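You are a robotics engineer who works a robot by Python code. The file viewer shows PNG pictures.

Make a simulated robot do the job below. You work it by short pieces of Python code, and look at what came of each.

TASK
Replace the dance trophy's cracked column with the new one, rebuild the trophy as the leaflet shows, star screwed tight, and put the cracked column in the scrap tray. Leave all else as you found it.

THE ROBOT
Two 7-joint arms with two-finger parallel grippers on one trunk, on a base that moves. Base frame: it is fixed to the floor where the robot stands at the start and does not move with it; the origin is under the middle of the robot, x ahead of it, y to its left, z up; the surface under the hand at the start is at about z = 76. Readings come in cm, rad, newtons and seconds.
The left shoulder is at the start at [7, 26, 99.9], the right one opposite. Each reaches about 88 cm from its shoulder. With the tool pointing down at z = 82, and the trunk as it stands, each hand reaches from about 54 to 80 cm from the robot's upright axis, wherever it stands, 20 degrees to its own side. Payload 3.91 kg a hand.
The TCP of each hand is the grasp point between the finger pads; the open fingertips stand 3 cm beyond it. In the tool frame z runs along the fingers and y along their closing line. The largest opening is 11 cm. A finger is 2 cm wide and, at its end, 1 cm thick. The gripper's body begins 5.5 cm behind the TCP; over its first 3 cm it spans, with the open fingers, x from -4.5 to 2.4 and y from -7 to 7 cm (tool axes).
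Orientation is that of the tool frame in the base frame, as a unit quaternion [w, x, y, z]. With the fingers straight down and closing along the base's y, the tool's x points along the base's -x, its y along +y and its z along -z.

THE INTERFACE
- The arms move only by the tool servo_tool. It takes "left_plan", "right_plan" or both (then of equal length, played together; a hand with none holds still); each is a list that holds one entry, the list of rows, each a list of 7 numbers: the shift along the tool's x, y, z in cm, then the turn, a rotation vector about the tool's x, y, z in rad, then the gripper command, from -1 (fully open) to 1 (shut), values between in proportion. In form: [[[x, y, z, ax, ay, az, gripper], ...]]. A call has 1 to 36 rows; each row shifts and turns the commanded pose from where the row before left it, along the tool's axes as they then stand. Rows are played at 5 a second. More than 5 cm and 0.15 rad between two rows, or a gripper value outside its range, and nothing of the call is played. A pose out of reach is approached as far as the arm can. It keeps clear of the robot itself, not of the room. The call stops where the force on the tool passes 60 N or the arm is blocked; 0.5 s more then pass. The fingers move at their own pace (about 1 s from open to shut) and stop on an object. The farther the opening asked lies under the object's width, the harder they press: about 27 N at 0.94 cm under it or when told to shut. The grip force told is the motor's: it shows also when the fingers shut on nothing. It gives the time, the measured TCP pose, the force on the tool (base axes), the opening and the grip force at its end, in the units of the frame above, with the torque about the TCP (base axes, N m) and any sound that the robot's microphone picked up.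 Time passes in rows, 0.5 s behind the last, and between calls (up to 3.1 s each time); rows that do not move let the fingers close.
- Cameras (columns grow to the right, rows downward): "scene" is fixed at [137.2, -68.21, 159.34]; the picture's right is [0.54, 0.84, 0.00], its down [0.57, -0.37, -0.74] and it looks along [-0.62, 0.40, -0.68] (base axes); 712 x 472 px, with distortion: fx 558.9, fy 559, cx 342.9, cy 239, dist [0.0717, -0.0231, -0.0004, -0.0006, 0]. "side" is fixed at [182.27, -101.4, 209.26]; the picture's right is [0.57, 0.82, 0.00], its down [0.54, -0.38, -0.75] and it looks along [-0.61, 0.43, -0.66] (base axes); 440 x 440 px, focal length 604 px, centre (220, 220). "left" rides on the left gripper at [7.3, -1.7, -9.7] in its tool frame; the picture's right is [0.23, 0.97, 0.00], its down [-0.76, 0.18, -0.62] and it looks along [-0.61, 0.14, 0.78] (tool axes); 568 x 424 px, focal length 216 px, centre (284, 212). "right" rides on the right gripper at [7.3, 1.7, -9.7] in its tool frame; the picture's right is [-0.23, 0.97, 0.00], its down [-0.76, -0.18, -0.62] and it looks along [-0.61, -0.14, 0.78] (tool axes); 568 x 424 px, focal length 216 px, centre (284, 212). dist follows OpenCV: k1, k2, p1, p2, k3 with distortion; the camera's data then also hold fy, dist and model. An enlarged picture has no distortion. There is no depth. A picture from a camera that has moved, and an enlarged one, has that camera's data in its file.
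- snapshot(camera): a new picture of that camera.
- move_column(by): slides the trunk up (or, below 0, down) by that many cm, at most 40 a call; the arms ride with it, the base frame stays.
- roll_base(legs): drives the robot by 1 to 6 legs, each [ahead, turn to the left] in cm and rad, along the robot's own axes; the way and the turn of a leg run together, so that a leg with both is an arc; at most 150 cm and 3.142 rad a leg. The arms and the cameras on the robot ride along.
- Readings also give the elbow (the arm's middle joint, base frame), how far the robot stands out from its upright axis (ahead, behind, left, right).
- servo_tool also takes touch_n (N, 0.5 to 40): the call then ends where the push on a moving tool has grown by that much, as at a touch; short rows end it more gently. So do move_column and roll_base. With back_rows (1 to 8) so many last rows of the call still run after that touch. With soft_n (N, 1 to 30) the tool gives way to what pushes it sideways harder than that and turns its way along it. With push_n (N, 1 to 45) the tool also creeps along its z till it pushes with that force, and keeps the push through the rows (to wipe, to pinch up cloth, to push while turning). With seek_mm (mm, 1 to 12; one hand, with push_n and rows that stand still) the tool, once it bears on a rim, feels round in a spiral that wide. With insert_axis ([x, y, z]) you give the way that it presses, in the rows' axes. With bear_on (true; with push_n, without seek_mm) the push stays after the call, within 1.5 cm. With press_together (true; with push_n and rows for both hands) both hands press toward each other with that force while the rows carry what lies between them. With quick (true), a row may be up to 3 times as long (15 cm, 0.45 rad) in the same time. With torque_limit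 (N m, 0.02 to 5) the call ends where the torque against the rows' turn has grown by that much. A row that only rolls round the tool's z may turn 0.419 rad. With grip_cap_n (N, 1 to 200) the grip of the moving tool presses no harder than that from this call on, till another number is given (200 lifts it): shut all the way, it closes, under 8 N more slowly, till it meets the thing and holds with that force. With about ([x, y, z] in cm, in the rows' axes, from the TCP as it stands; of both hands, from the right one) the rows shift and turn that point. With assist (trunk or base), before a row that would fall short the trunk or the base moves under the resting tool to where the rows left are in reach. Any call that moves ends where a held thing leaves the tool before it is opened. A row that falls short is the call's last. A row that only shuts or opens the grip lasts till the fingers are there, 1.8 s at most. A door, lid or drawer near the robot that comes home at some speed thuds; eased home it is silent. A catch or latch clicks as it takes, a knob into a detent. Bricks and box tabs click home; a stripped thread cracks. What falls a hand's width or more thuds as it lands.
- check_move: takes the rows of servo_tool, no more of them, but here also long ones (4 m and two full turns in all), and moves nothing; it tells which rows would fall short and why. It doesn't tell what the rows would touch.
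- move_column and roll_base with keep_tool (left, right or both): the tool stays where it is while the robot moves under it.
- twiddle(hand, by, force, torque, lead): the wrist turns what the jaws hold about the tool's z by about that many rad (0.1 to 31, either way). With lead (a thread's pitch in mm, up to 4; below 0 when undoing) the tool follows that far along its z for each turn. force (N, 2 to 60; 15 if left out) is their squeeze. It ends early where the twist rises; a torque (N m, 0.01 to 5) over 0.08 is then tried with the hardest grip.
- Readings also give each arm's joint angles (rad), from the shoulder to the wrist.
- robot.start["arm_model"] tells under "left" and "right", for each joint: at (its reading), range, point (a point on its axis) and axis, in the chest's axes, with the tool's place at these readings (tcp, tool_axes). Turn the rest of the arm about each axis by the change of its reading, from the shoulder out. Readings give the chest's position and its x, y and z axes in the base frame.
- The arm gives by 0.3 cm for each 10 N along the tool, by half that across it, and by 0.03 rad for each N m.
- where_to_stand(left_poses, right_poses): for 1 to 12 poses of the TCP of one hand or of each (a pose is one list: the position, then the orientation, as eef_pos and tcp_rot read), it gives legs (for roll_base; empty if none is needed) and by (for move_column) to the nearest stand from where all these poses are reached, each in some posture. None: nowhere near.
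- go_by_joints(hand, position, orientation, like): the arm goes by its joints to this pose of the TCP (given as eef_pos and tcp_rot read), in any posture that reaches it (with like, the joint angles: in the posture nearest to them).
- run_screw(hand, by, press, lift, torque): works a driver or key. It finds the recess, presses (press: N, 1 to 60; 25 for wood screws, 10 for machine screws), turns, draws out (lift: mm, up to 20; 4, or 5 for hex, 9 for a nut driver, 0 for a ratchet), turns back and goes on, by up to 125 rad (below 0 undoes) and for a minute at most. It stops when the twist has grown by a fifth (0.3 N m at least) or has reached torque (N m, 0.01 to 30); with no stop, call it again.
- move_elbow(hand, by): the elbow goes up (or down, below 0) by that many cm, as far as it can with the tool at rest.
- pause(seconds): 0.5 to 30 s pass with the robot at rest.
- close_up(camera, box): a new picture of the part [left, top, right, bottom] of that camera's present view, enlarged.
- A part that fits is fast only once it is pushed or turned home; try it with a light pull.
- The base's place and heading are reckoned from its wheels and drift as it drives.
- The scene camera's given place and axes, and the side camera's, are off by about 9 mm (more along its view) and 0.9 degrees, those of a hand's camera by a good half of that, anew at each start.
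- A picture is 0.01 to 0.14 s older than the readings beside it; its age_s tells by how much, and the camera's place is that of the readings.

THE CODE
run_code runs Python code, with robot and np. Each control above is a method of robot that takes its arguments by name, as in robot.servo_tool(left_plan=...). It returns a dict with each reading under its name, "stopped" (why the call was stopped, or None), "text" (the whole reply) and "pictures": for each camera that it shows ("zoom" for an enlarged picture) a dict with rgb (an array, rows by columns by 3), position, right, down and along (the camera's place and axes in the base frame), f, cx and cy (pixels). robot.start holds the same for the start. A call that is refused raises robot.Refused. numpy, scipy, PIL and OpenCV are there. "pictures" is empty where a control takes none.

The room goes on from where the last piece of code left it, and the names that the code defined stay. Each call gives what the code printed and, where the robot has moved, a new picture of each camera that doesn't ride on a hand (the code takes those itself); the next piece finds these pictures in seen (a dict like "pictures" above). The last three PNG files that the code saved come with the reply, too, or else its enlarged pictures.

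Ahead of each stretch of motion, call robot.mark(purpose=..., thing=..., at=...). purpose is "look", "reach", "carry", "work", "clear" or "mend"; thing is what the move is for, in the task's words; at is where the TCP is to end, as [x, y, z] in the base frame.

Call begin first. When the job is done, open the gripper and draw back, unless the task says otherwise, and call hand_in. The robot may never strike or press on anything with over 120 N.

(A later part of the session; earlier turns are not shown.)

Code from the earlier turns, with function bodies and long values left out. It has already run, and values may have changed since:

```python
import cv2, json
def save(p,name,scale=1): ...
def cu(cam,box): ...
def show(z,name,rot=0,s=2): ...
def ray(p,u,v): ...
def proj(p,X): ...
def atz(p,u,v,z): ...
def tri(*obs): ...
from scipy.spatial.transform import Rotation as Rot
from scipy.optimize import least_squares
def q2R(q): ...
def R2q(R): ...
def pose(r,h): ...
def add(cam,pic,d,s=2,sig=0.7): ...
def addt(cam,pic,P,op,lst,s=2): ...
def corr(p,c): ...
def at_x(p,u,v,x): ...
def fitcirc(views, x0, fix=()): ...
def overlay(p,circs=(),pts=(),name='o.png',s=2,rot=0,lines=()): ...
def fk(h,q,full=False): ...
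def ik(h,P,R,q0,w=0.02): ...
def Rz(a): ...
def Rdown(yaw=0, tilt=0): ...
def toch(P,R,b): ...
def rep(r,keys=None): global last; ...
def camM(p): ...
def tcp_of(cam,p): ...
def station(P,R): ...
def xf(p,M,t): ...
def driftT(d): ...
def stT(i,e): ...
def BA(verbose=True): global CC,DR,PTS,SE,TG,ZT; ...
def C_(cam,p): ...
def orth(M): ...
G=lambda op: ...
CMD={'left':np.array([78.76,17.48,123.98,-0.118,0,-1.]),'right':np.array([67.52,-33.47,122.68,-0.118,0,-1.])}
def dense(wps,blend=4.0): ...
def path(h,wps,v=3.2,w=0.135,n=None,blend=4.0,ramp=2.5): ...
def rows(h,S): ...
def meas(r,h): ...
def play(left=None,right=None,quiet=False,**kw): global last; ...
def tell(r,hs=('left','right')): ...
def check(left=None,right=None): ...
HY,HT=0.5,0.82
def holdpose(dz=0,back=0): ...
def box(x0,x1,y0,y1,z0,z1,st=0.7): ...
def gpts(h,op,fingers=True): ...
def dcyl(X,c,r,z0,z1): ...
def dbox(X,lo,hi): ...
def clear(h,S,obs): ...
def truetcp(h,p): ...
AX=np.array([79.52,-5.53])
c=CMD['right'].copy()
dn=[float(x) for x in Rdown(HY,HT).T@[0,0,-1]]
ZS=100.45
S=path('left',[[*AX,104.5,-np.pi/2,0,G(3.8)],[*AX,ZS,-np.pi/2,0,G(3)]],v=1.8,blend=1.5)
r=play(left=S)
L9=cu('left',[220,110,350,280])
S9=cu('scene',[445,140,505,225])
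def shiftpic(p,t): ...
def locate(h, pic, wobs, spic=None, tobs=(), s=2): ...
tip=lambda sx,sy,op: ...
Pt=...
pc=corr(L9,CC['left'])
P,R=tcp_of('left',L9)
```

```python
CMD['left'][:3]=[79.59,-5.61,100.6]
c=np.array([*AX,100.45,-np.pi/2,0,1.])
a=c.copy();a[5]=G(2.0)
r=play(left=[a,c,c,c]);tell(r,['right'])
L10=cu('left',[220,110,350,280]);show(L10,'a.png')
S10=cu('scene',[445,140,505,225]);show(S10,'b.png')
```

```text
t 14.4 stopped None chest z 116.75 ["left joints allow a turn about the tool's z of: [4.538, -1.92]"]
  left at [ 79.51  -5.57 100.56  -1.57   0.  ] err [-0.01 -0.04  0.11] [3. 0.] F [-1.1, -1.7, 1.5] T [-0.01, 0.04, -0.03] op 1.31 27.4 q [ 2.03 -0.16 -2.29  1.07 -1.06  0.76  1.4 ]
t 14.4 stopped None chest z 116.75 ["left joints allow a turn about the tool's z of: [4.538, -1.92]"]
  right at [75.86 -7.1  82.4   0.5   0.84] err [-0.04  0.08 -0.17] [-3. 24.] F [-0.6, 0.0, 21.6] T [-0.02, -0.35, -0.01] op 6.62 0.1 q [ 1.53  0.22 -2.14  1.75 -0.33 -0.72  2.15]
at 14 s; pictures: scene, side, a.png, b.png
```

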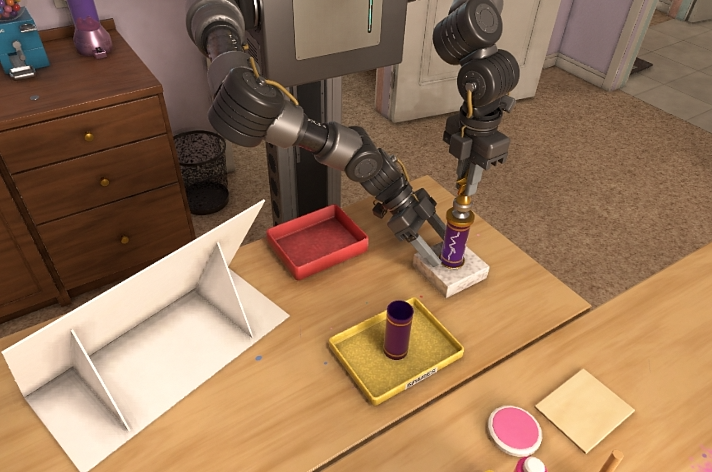

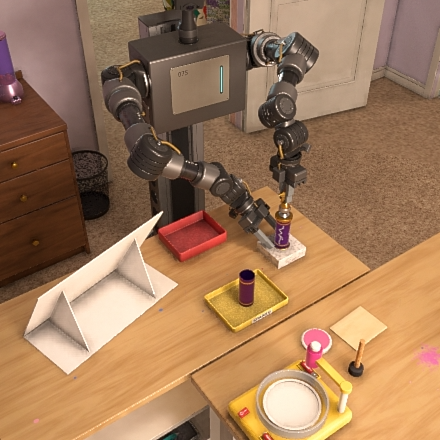

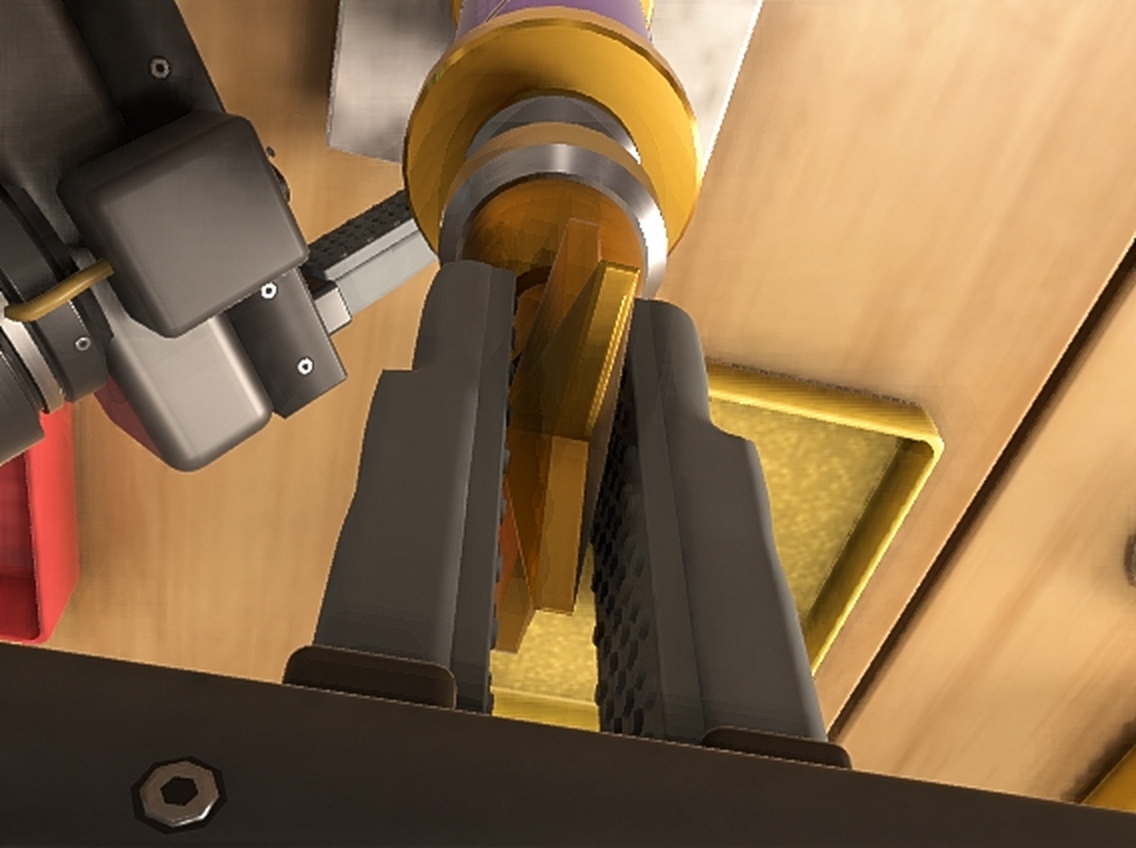

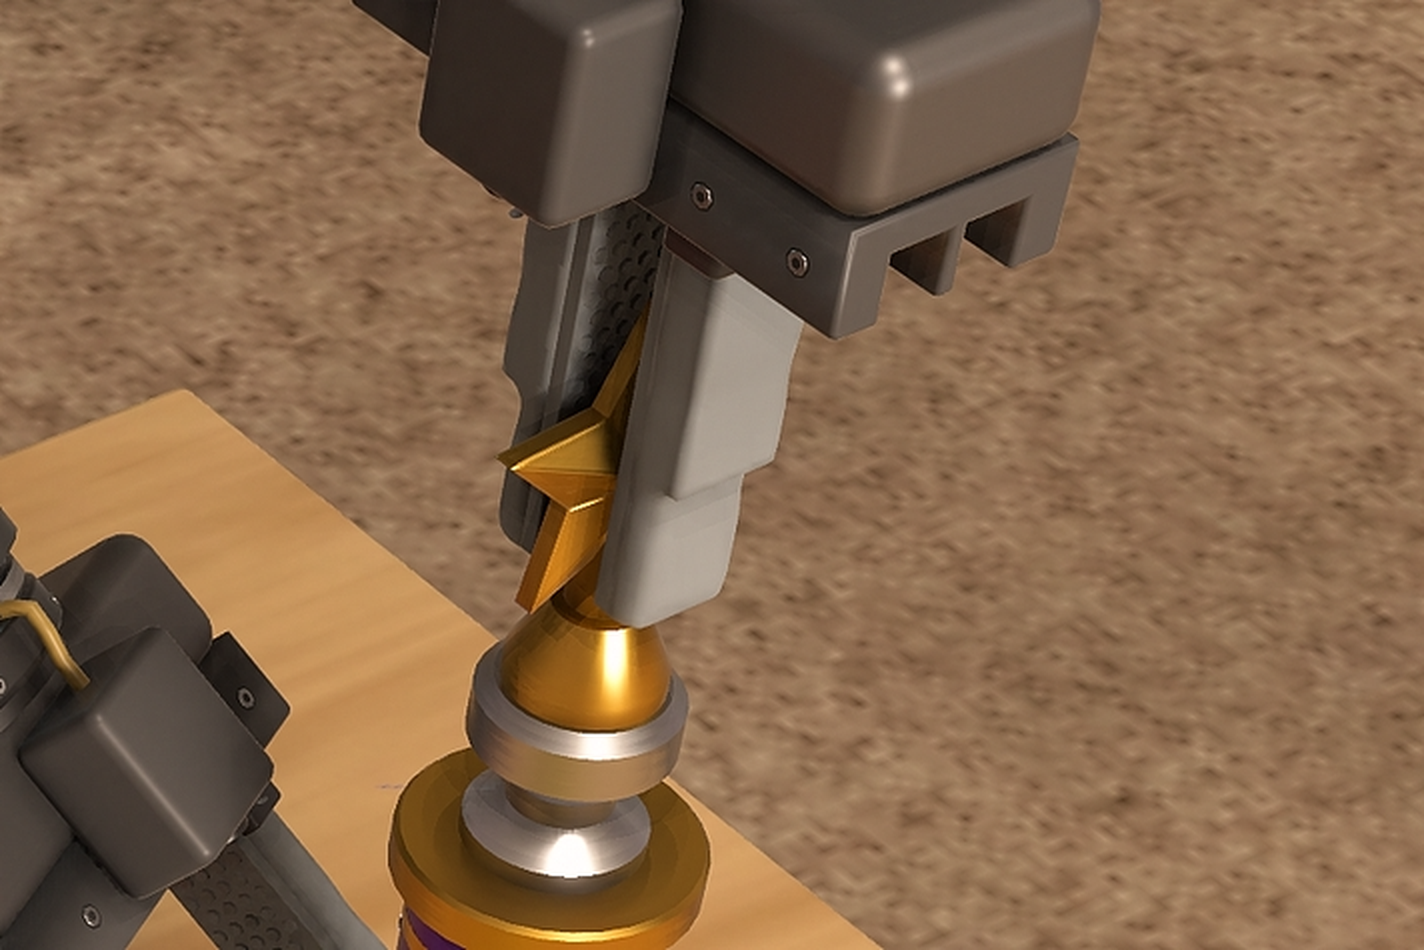

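```python
robot.mark(purpose='work',thing='the star (unscrew)',at=[*map(float,AX),100.5])
def turn(da,dz=0,step=0.14,grip=None):
    n=int(np.ceil(abs(da)/step));c=CMD['left'].copy()
    if grip is not None:c[5]=grip
    return [c+np.array([0,0,dz,da,0,0])*(i+1)/n for i in range(n)]
r=play(left=turn(0.16,0.03,0.06))
if abs(r['left_wrist_torque'][2])<0.6: r=play(left=turn(0.16,0.02,0.06))
tell(r,['right'])
L11=cu('left',[220,110,350,280]);show(L11,'a.png')
S11=cu('scene',[405,160,500,300]);show(S11,'b.png')
```

```text
t 15.3 stopped None chest z 116.83 ["left joints allow a turn about the tool's z of: [4.712, -1.745]"]
  left at [ 79.51  -5.42 100.6   -1.42  -0.  ] err [-0.01  0.11  0.12] [-10.  -1.] F [-2.4, -0.5, 0.6] T [0.0, 0.01, -0.2] op 1.31 27.0 q [ 2.01 -0.16 -2.25  1.05 -1.1   0.74  1.5 ]
t 16.2 stopped None chest z 116.82 ["left joints allow a turn about the tool's z of: [4.887, -1.571]"]
  left at [ 79.5   -5.44 100.59  -1.26  -0.  ] err [-0.02  0.09  0.09] [-12.  -3.] F [-1.9, 0.9, 2.1] T [-0.07, -0.03, -0.32] op 1.32 27.2 q [ 2.   -0.16 -2.22  1.02 -1.16  0.72  1.62]
t 16.2 stopped None chest z 116.82 ["left joints allow a turn about the tool's z of: [4.887, -1.571]"]
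  right at [75.85 -7.05 82.4   0.5   0.84] err [-0.05  0.13 -0.17] [-3. 24.] F [-0.4, 0.6, 20.0] T [0.01, -0.37, 0.01] op 6.62 0.0 q [ 1.53  0.22 -2.13  1.75 -0.33 -0.72  2.15]
at 16 s; pictures: scene, side, a.png, b.png
```

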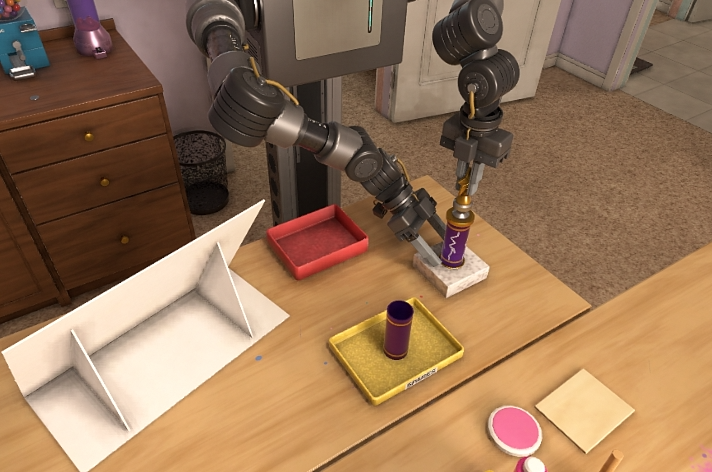

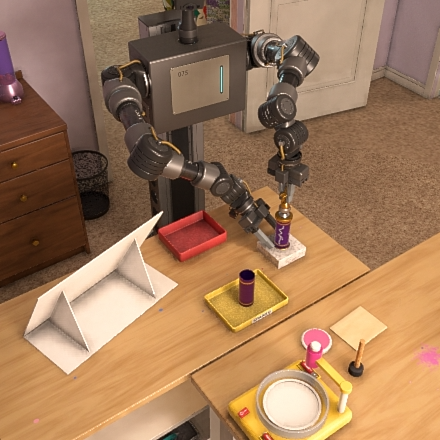

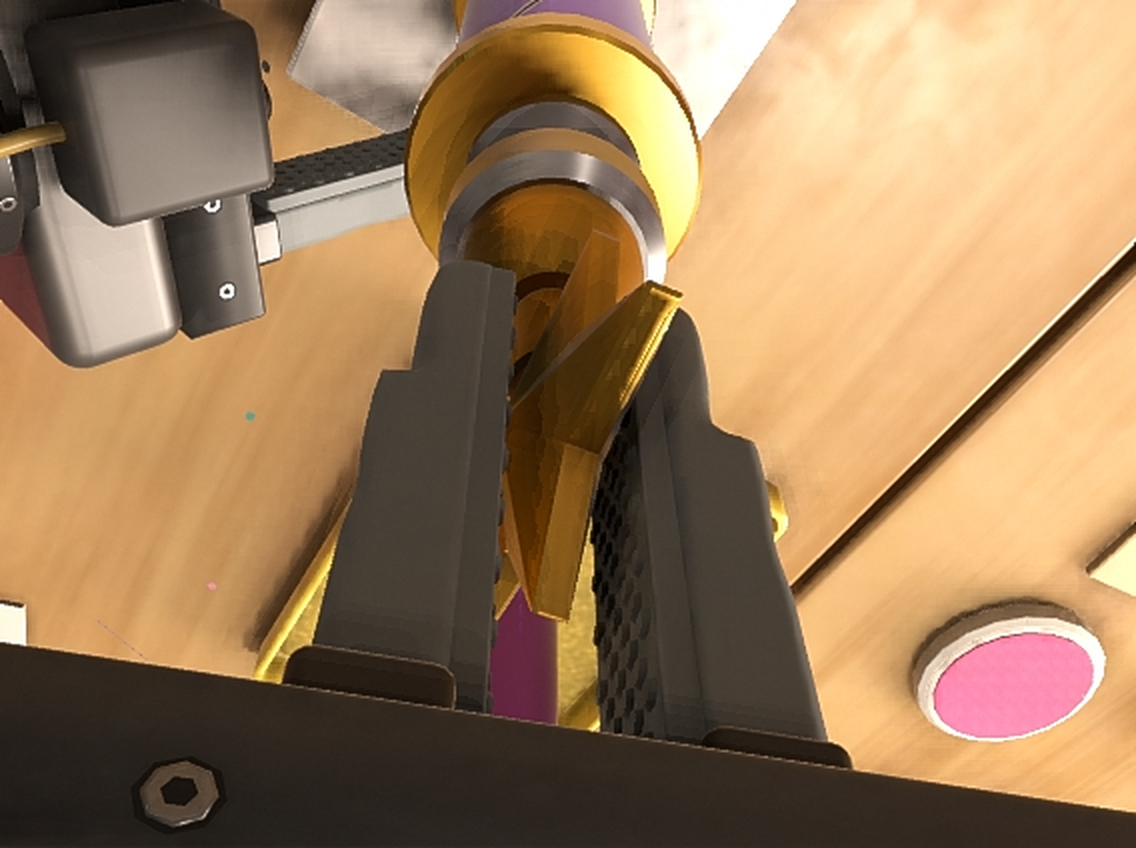

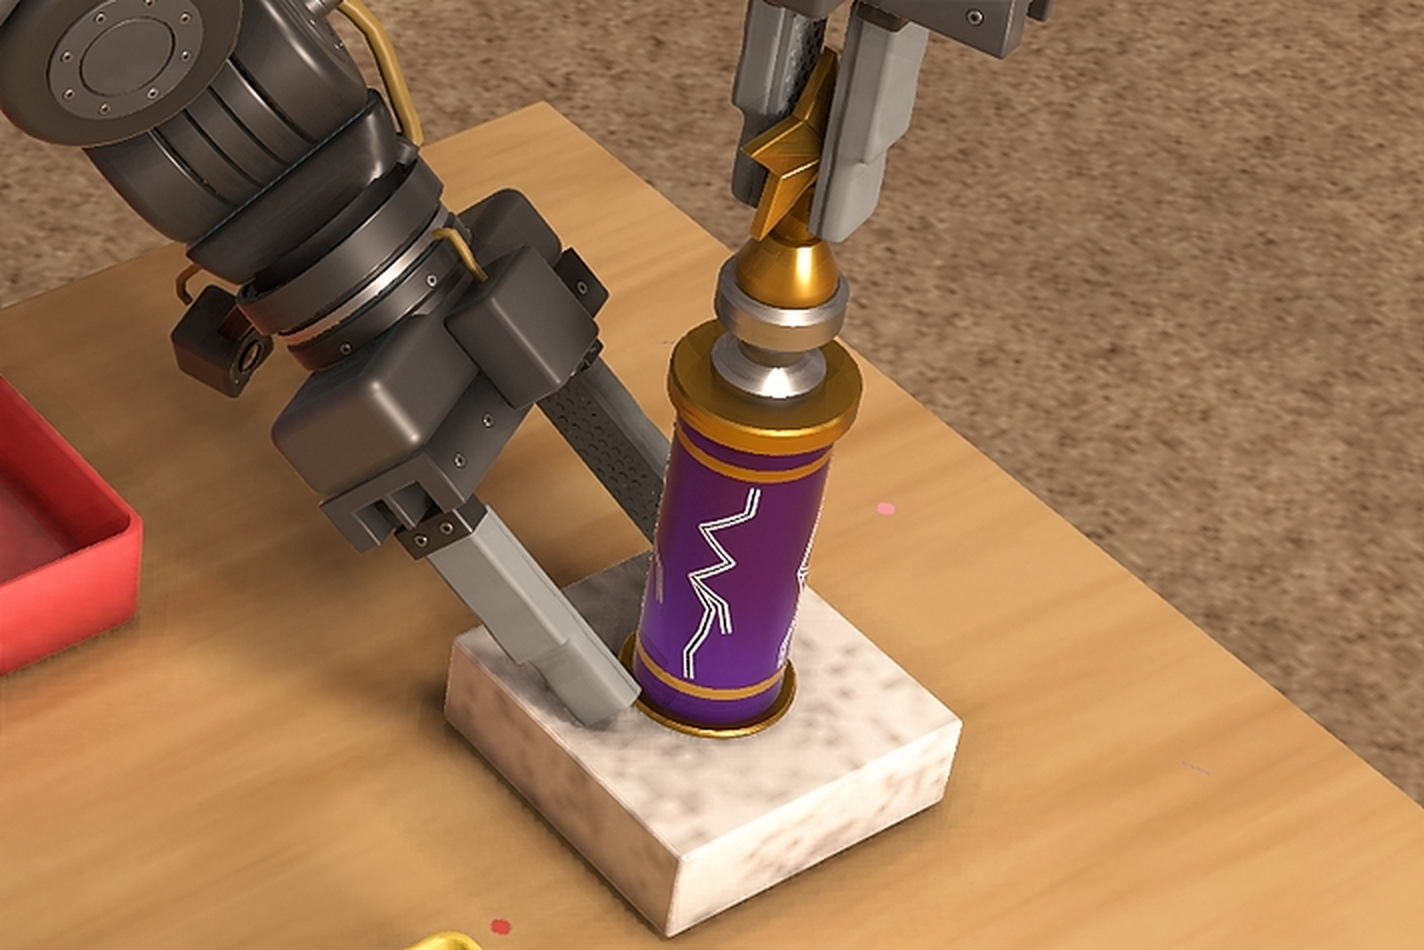

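```python
r=play(left=turn(1.25,0.05,0.14))
L12=cu('left',[220,110,350,280]);show(L12,'a.png')
S12=cu('scene',[445,140,505,225]);show(S12,'b.png')
```

```text
t 18.6 stopped None chest z 116.79 ["left joints allow a turn about the tool's z of: [6.283, -0.175]"]
  left at [ 79.49  -5.48 100.62   0.     0.  ] err [-0.03  0.05  0.07] [3. 4.] F [-1.8, -2.3, 0.1] T [-0.03, 0.07, -0.02] op 1.3 27.1 q [ 1.94 -0.15 -2.09  0.95 -1.32  0.62  2.77]
at 19 s; pictures: scene, side, a.png, b.png
```

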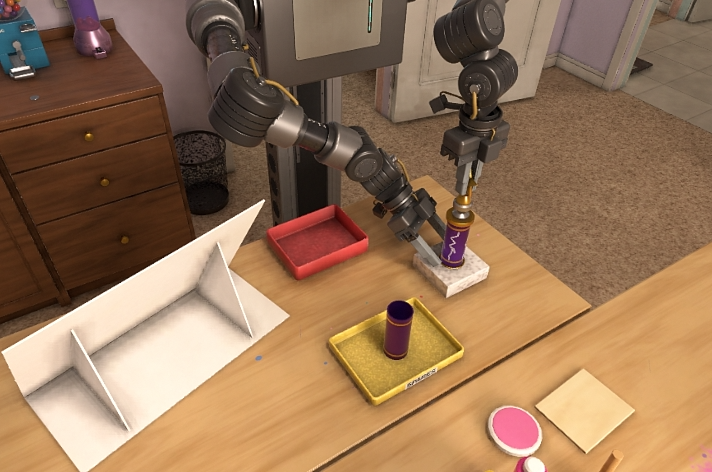

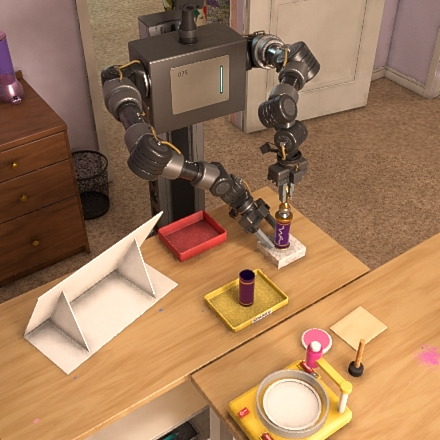

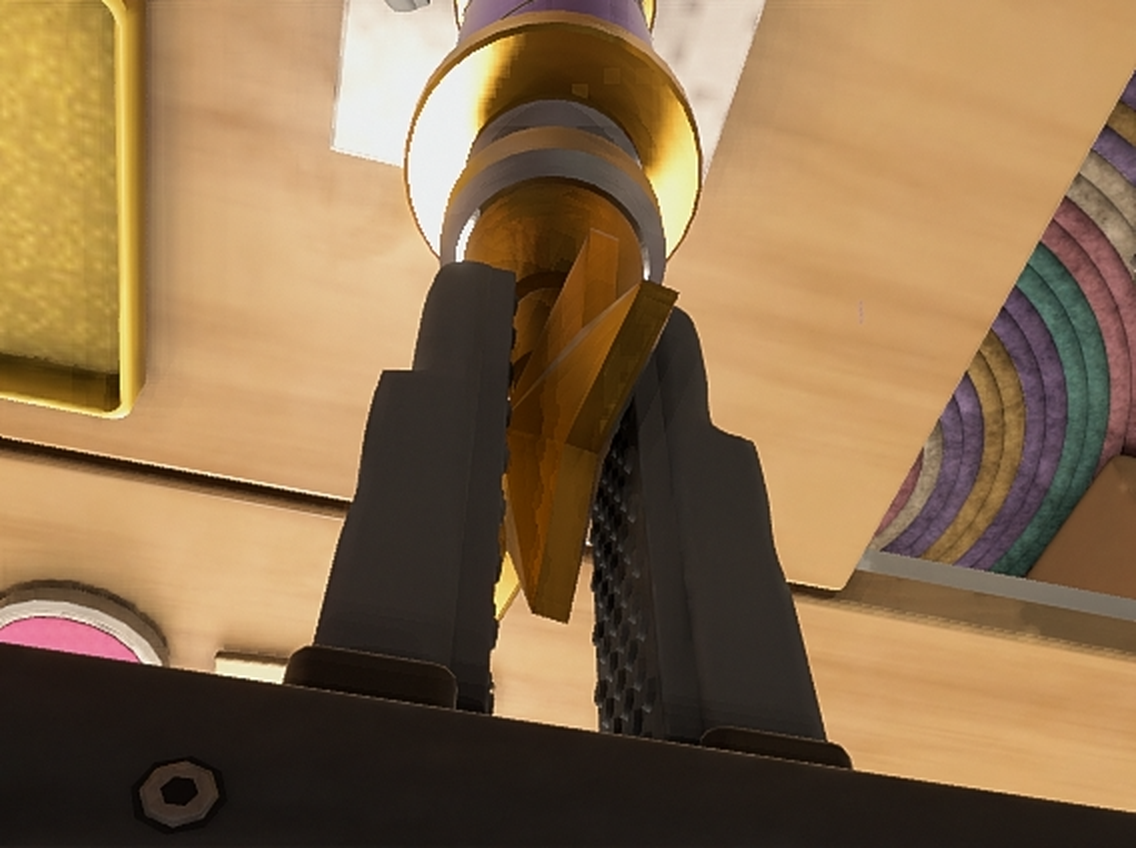

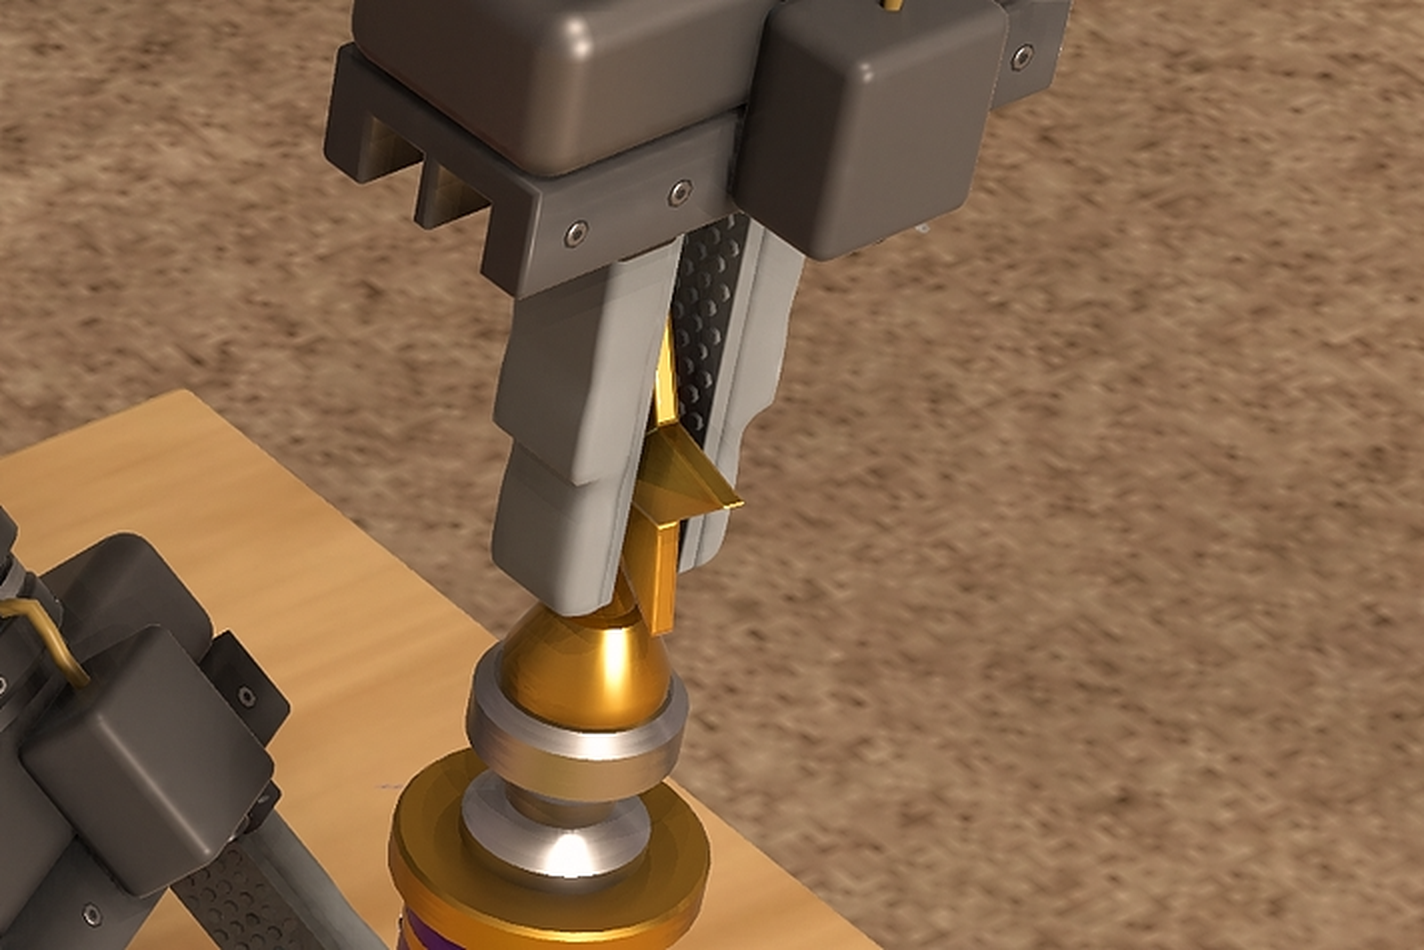

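```python
def setrow(c,**k):
    c=c.copy()
    for n,v in k.items(): c['x y z yaw tilt g'.split().index(n)]=v
    return c
def roll(c,yaw,step=0.40):
    n=int(np.ceil(abs(yaw-c[3])/step-1e-9))
    w=np.ones(n)
    return [setrow(c,yaw=c[3]+(yaw-c[3])*f) for f in np.cumsum(w)/w.sum()]
def stroke(ya,yb,zgrip,zend):
    c=setrow(CMD['left'],g=G(7.2));S=[c]
    if abs(c[2]-zgrip)>1e-6: c=setrow(c,z=zgrip);S.append(c)
    S+=roll(c,ya);S[-1][5]=G(5.5)
    c=setrow(S[-1],g=1.);S.append(c)
    S+=roll(c,yb)
    if abs(zend-zgrip)>1e-6: S.append(setrow(S[-1],z=zend))
    S+=[S[-1].copy(),S[-1].copy()]
    return S
YA,YB=-0.19-np.pi,-0.19
theta=1.38;zg=100.5
S=stroke(YA,YB,zg,zg+0.3);print(len(S))
r=play(left=S);theta+=np.pi
L13=cu('left',[220,110,350,280]);show(L13,'a.png')
S13=cu('scene',[445,140,505,225]);show(S13,'b.png')
```

```text
23
t 25.0 stopped None chest z 116.87 ["left joints allow a turn about the tool's z of: [5.934, -0.524]"]
  left at [ 79.53  -5.48 100.57  -0.19  -0.  ] err [ 0.01  0.05 -0.23] [ 4. -3.] F [-3.8, -1.3, -5.6] T [-0.03, 0.03, -0.04] op 1.32 26.8 q [ 1.94 -0.15 -2.09  0.95 -1.32  0.62  2.59]
at 25 s; pictures: scene, side, a.png, b.png
```

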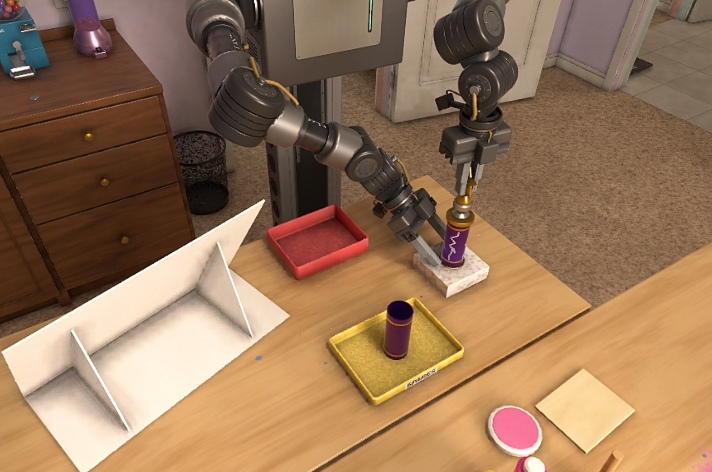

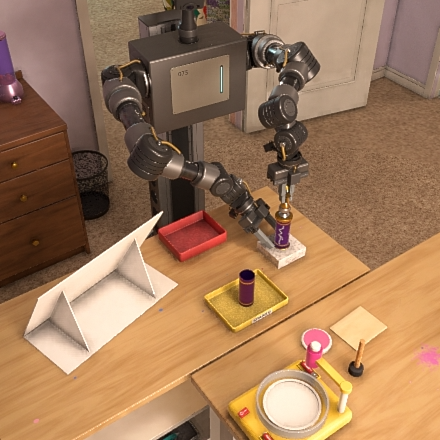

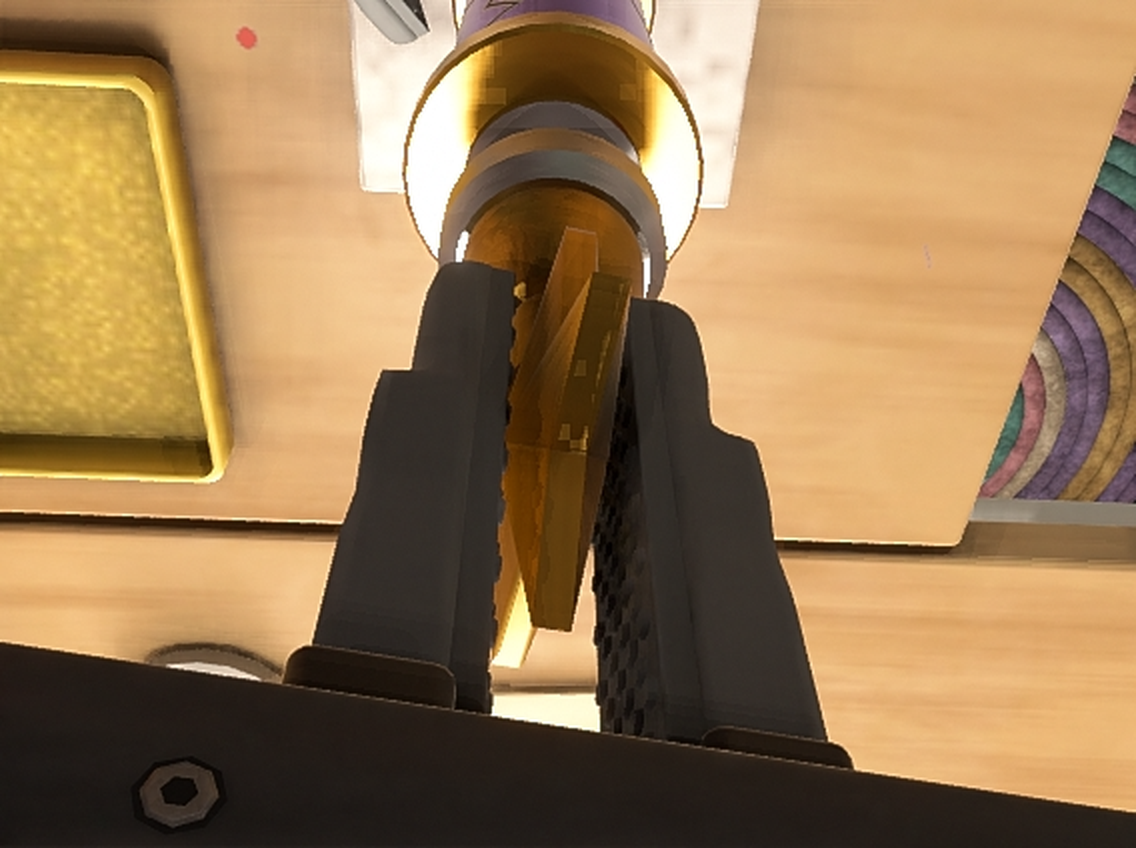

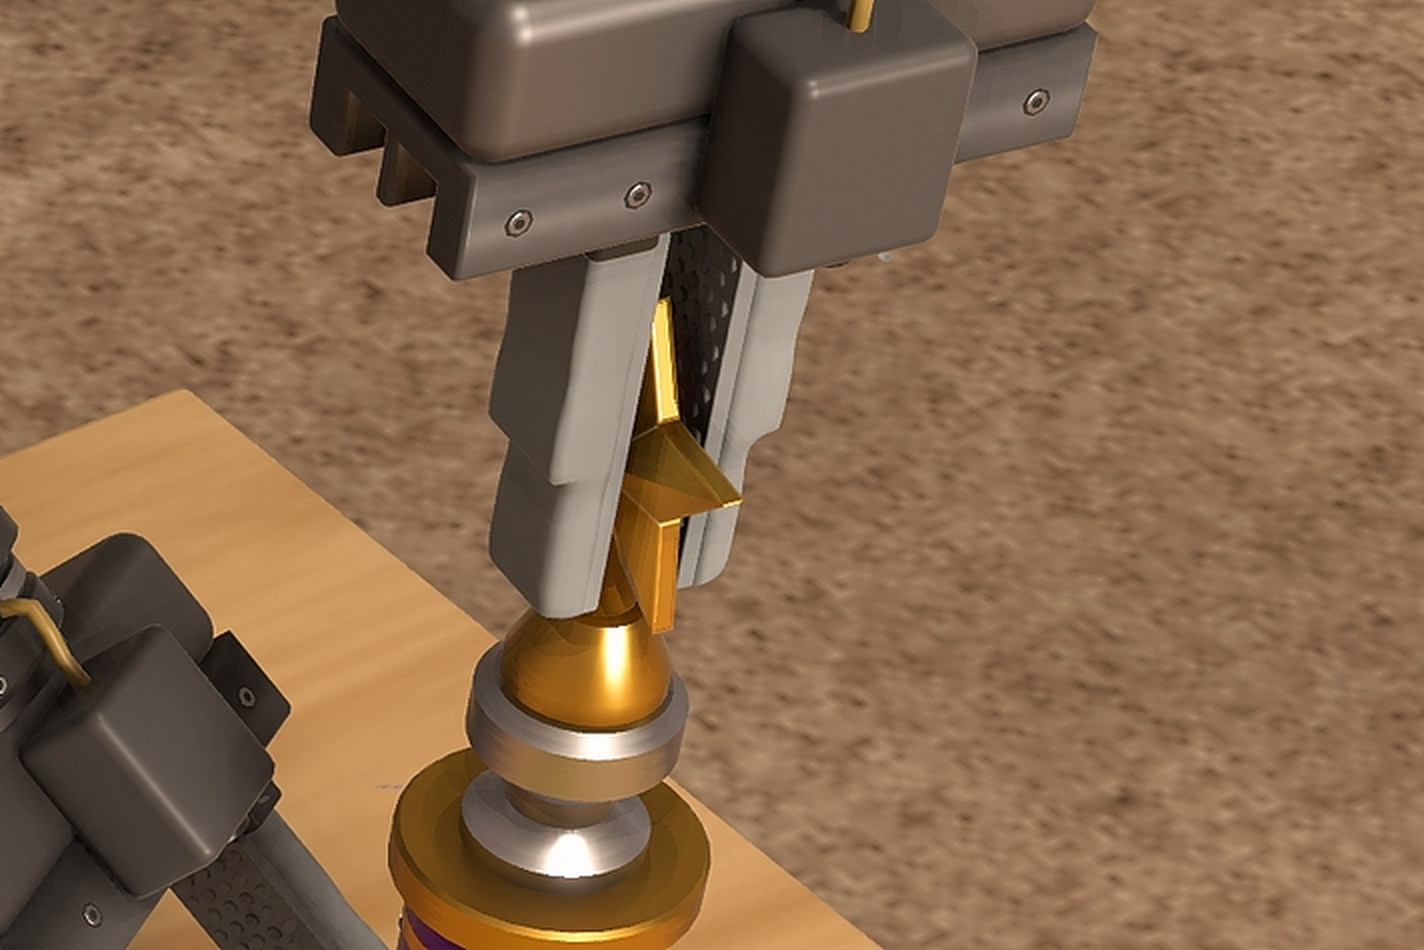

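```python
CMD['left'][:2]+= [0.04,0.02]   # the next shift row takes up the small side load
def stroke(ya,yb,zgrip,zend):
    c=setrow(CMD['left'],g=G(7.2));S=[c]
    c=setrow(c,x=AX[0],y=AX[1],z=zgrip);S.append(c)
    S+=roll(c,ya);S[-1][5]=G(5.5)
    c=setrow(S[-1],g=1.);S.append(c)
    S+=roll(c,yb)
    if abs(zend-zgrip)>1e-6: S.append(setrow(S[-1],z=zend))
    S+=[S[-1].copy(),S[-1].copy()]
    return S
for i in range(3):
    zg+=0.055
    r=play(left=stroke(YA,YB,zg,zg+0.32));theta+=np.pi
    print('turns',theta/2/np.pi,'right F',r['right_wrist_force'])
    if r['stopped'] or r['left_wrist_force'][2]>-2.5: break
L14=cu('left',[220,110,350,280]);show(L14,'a.png')
S14=cu('scene',[445,140,505,225]);show(S14,'b.png')
```

```text
t 31.8 stopped None chest z 117.27 ["left joints allow a turn about the tool's z of: [5.934, -0.524]"]
  left at [ 79.55  -5.57 100.57  -0.19  -0.  ] err [ 0.03 -0.04 -0.31] [ 4. -2.] F [-2.9, 0.6, -6.1] T [0.0, 0.03, -0.03] op 1.31 26.5 q [ 1.93 -0.15 -2.08  0.95 -1.32  0.62  2.58]
turns 1.2196338214668156 right F [0.2, 0.8, 19.3]
t 38.5 stopped None chest z 117.28 ["left joints allow a turn about the tool's z of: [5.934, -0.524]"]
  left at [ 79.52  -5.56 100.55  -0.19  -0.  ] err [ 0.   -0.03 -0.38] [-0. -2.] F [-3.1, -1.4, -6.3] T [-0.04, -0.05, -0.02] op 1.31 27.3 q [ 1.95 -0.15 -2.11  0.97 -1.29  0.64  2.6 ]
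turns 1.7196338214668154 right F [-0.8, 0.7, 20.7]
t 44.8 stopped None chest z 117.02 ["left joints allow a turn about the tool's z of: [5.934, -0.524]"]
  left at [ 79.5   -5.45 100.68  -0.19   0.  ] err [-0.02  0.08 -0.31] [2. 4.] F [2.9, -2.4, -2.7] T [-0.02, 0.03, -0.02] op 1.31 27.0 q [ 1.95 -0.14 -2.1   0.97 -1.3   0.63  2.6 ]
turns 2.2196338214668154 right F [0.5, 0.3, 19.1]
at 45 s; pictures: scene, side, a.png, b.png
```

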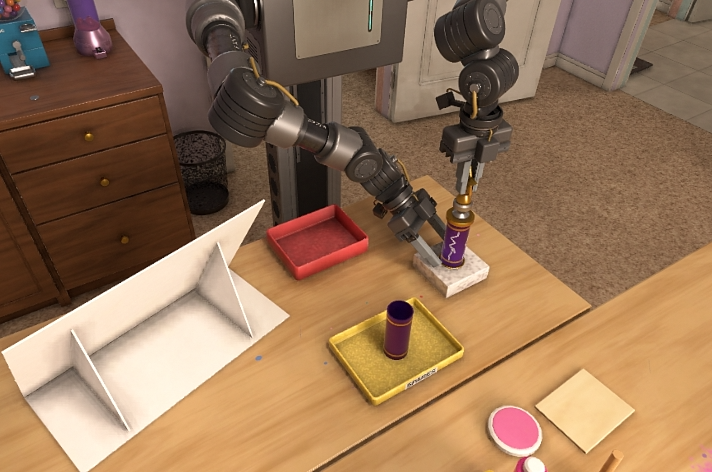

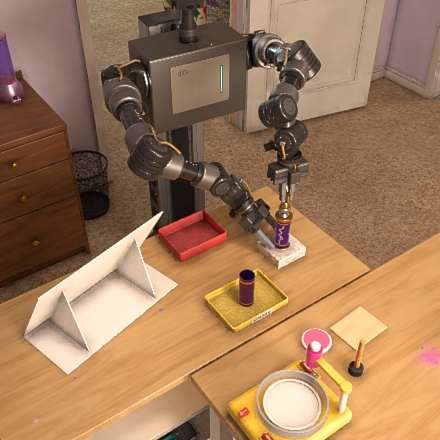

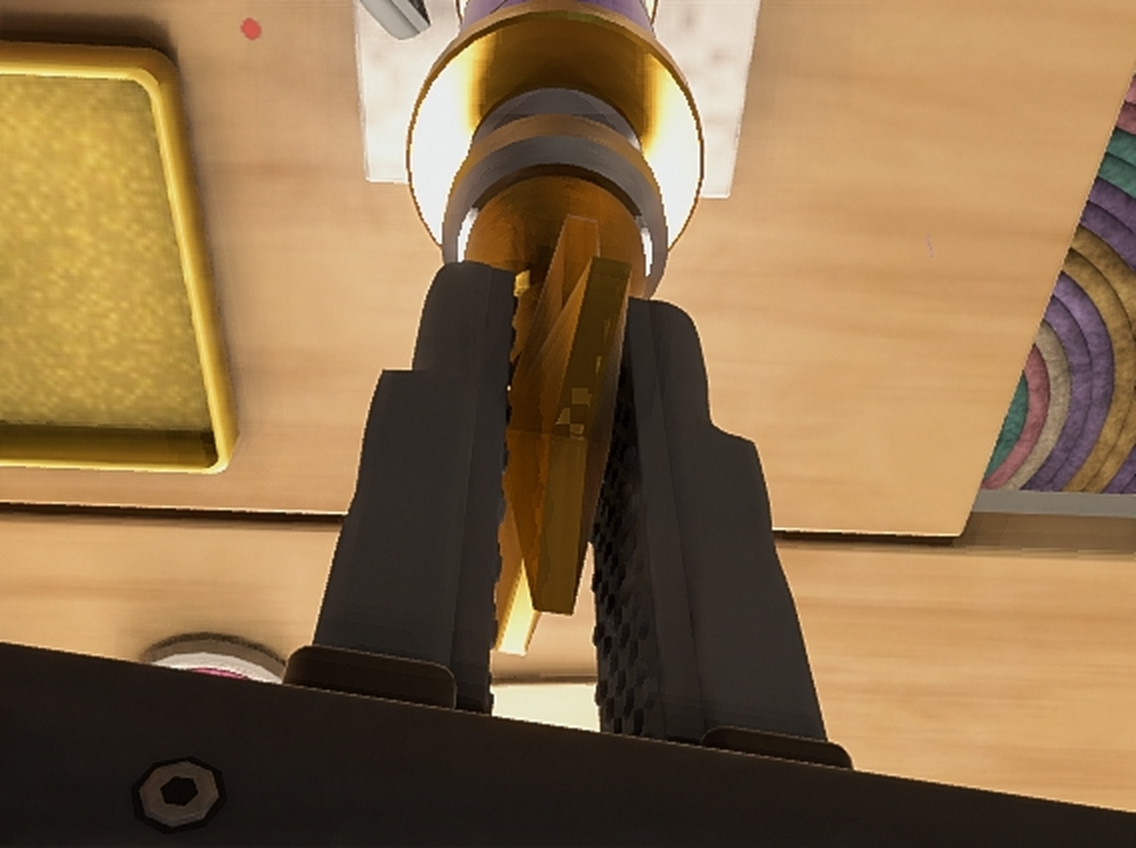

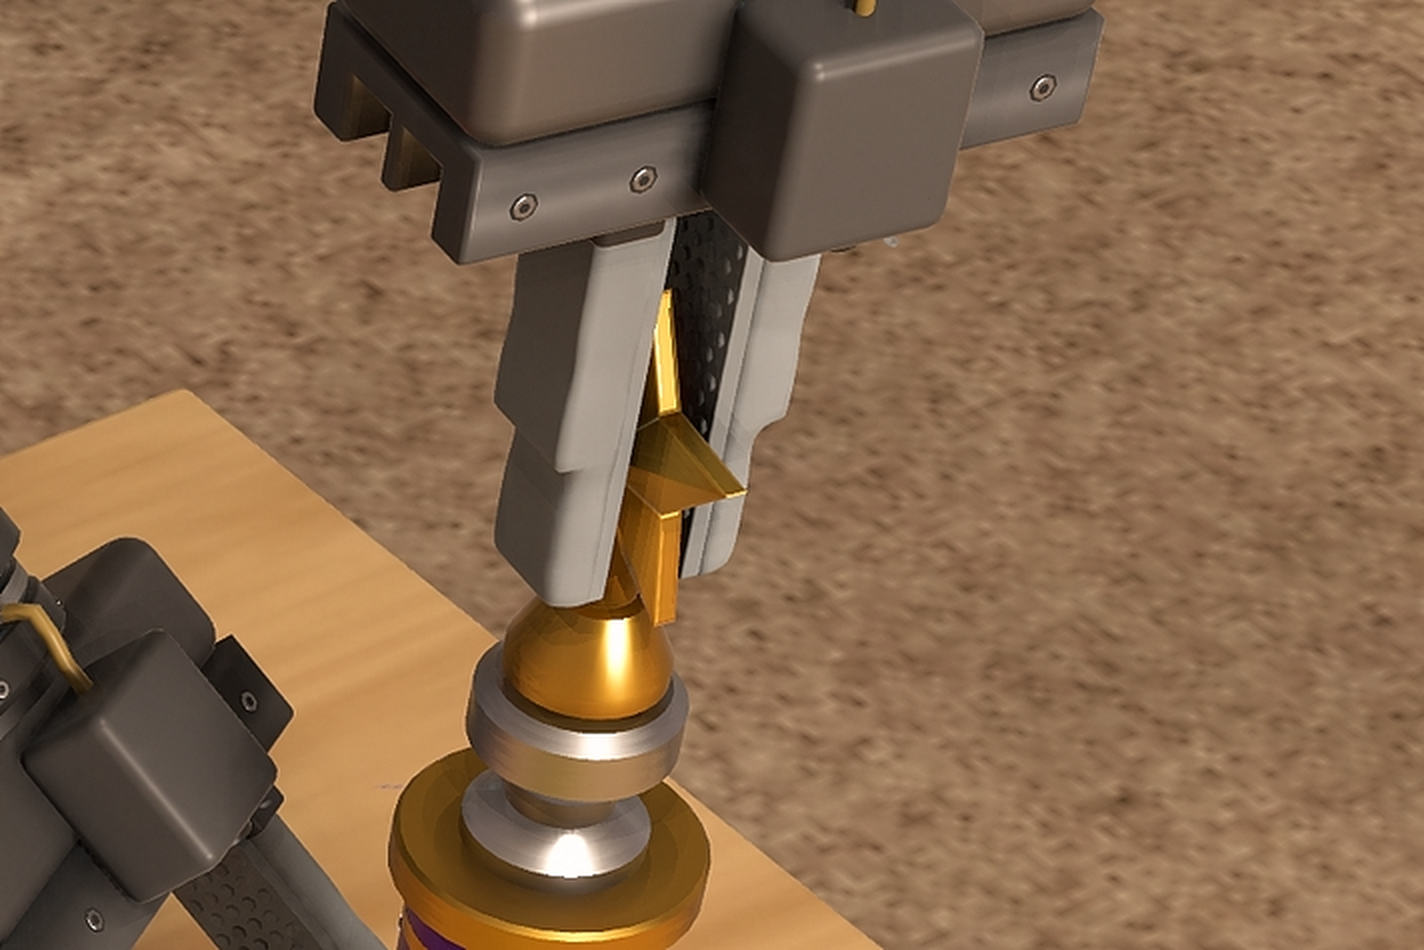

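```python
def gray(p): return cv2.cvtColor(p['rgb'].astype(np.uint8),cv2.COLOR_RGB2GRAY).astype(np.float32)
def match(ref,new,b,m=30):
    x0,y0,x1,y1=b;T=ref['rgb'][y0:y1,x0:x1].astype(np.float32);I=new['rgb'][y0-m:y1+m,x0-m:x1+m].astype(np.float32)
    R=cv2.matchTemplate(I,T,cv2.TM_CCOEFF_NORMED);_,mx,_,(u,v)=cv2.minMaxLoc(R)
    sub=lambda a,b_,c:0.5*(a-c)/(a-2*b_+c)
    du=sub(*R[v,u-1:u+2]) if 0<u<2*m else 0;dv=sub(*R[v-1:v+2,u]) if 0<v<2*m else 0
    return np.array([u+du-m,v+dv-m]),mx
TB=(295,300,342,350)
print(match(S14,S13,TB),match(S14,S12,TB))
th14=theta
for i in range(3):
    zg+=0.0625
    r=play(left=stroke(YA,YB,zg,zg+0.38));theta+=np.pi
    Sn=cu('scene',[445,140,505,225]);d,mx=match(S14,Sn,TB)
    extra=-d[1]/24.8-(theta-th14)/2/np.pi*0.125
    print('turns',round(theta/2/np.pi,2),'shift',d,round(mx,2),'extra rise',round(extra,3),'right F',r['right_wrist_force'])
    if r['stopped'] or r['left_wrist_force'][2]>-2.0 or extra>0.06: break
L15=cu('left',[220,110,350,280]);show(L15,'a.png');show(Sn,'b.png')
```

```text
(array([-0.79,  3.93], dtype=float32), 0.9866706132888794) (array([-1.  ,  4.93], dtype=float32), 0.9917168021202087)
t 51.7 stopped None chest z 116.97 ["left joints allow a turn about the tool's z of: [5.934, -0.524]"]
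  left at [ 79.49  -5.46 100.71  -0.18  -0.  ] err [-0.03  0.07 -0.4 ] [ 6. -0.] F [3.4, -0.5, -5.0] T [-0.12, -0.06, -0.06] op 1.31 26.7 q [ 1.95 -0.15 -2.11  0.97 -1.29  0.65  2.61]
turns 2.72 shift [-0.06 -1.4 ] 0.99 extra rise -0.006 right F [0.7, 0.2, 19.9]
t 58.3 stopped None chest z 117.11 ["left joints allow a turn about the tool's z of: [5.934, -0.524]"]
  left at [ 79.52  -5.55 100.85  -0.19  -0.  ] err [ 0.   -0.02 -0.32] [-2. -2.] F [-3.8, -1.0, -7.0] T [-0.03, 0.0, -0.05] op 1.31 26.5 q [ 1.95 -0.15 -2.1   0.97 -1.29  0.64  2.6 ]
turns 3.22 shift [ 0.53 -2.43] 0.98 extra rise -0.027 right F [-0.2, 0.3, 20.5]
t 64.8 stopped None chest z 116.9 ["left joints allow a turn about the tool's z of: [5.934, -0.524]"]
  left at [ 79.52  -5.55 100.97  -0.19  -0.  ] err [ 0.   -0.02 -0.26] [-0. -0.] F [-1.5, -1.5, -8.9] T [-0.03, -0.06, 0.04] op 1.31 26.6 q [ 1.95 -0.15 -2.09  0.95 -1.31  0.63  2.59]
turns 3.72 shift [ 0.86 -3.63] 0.99 extra rise -0.041 right F [-1.1, 0.9, 20.3]
at 65 s; pictures: scene, side, a.png, b.png
```

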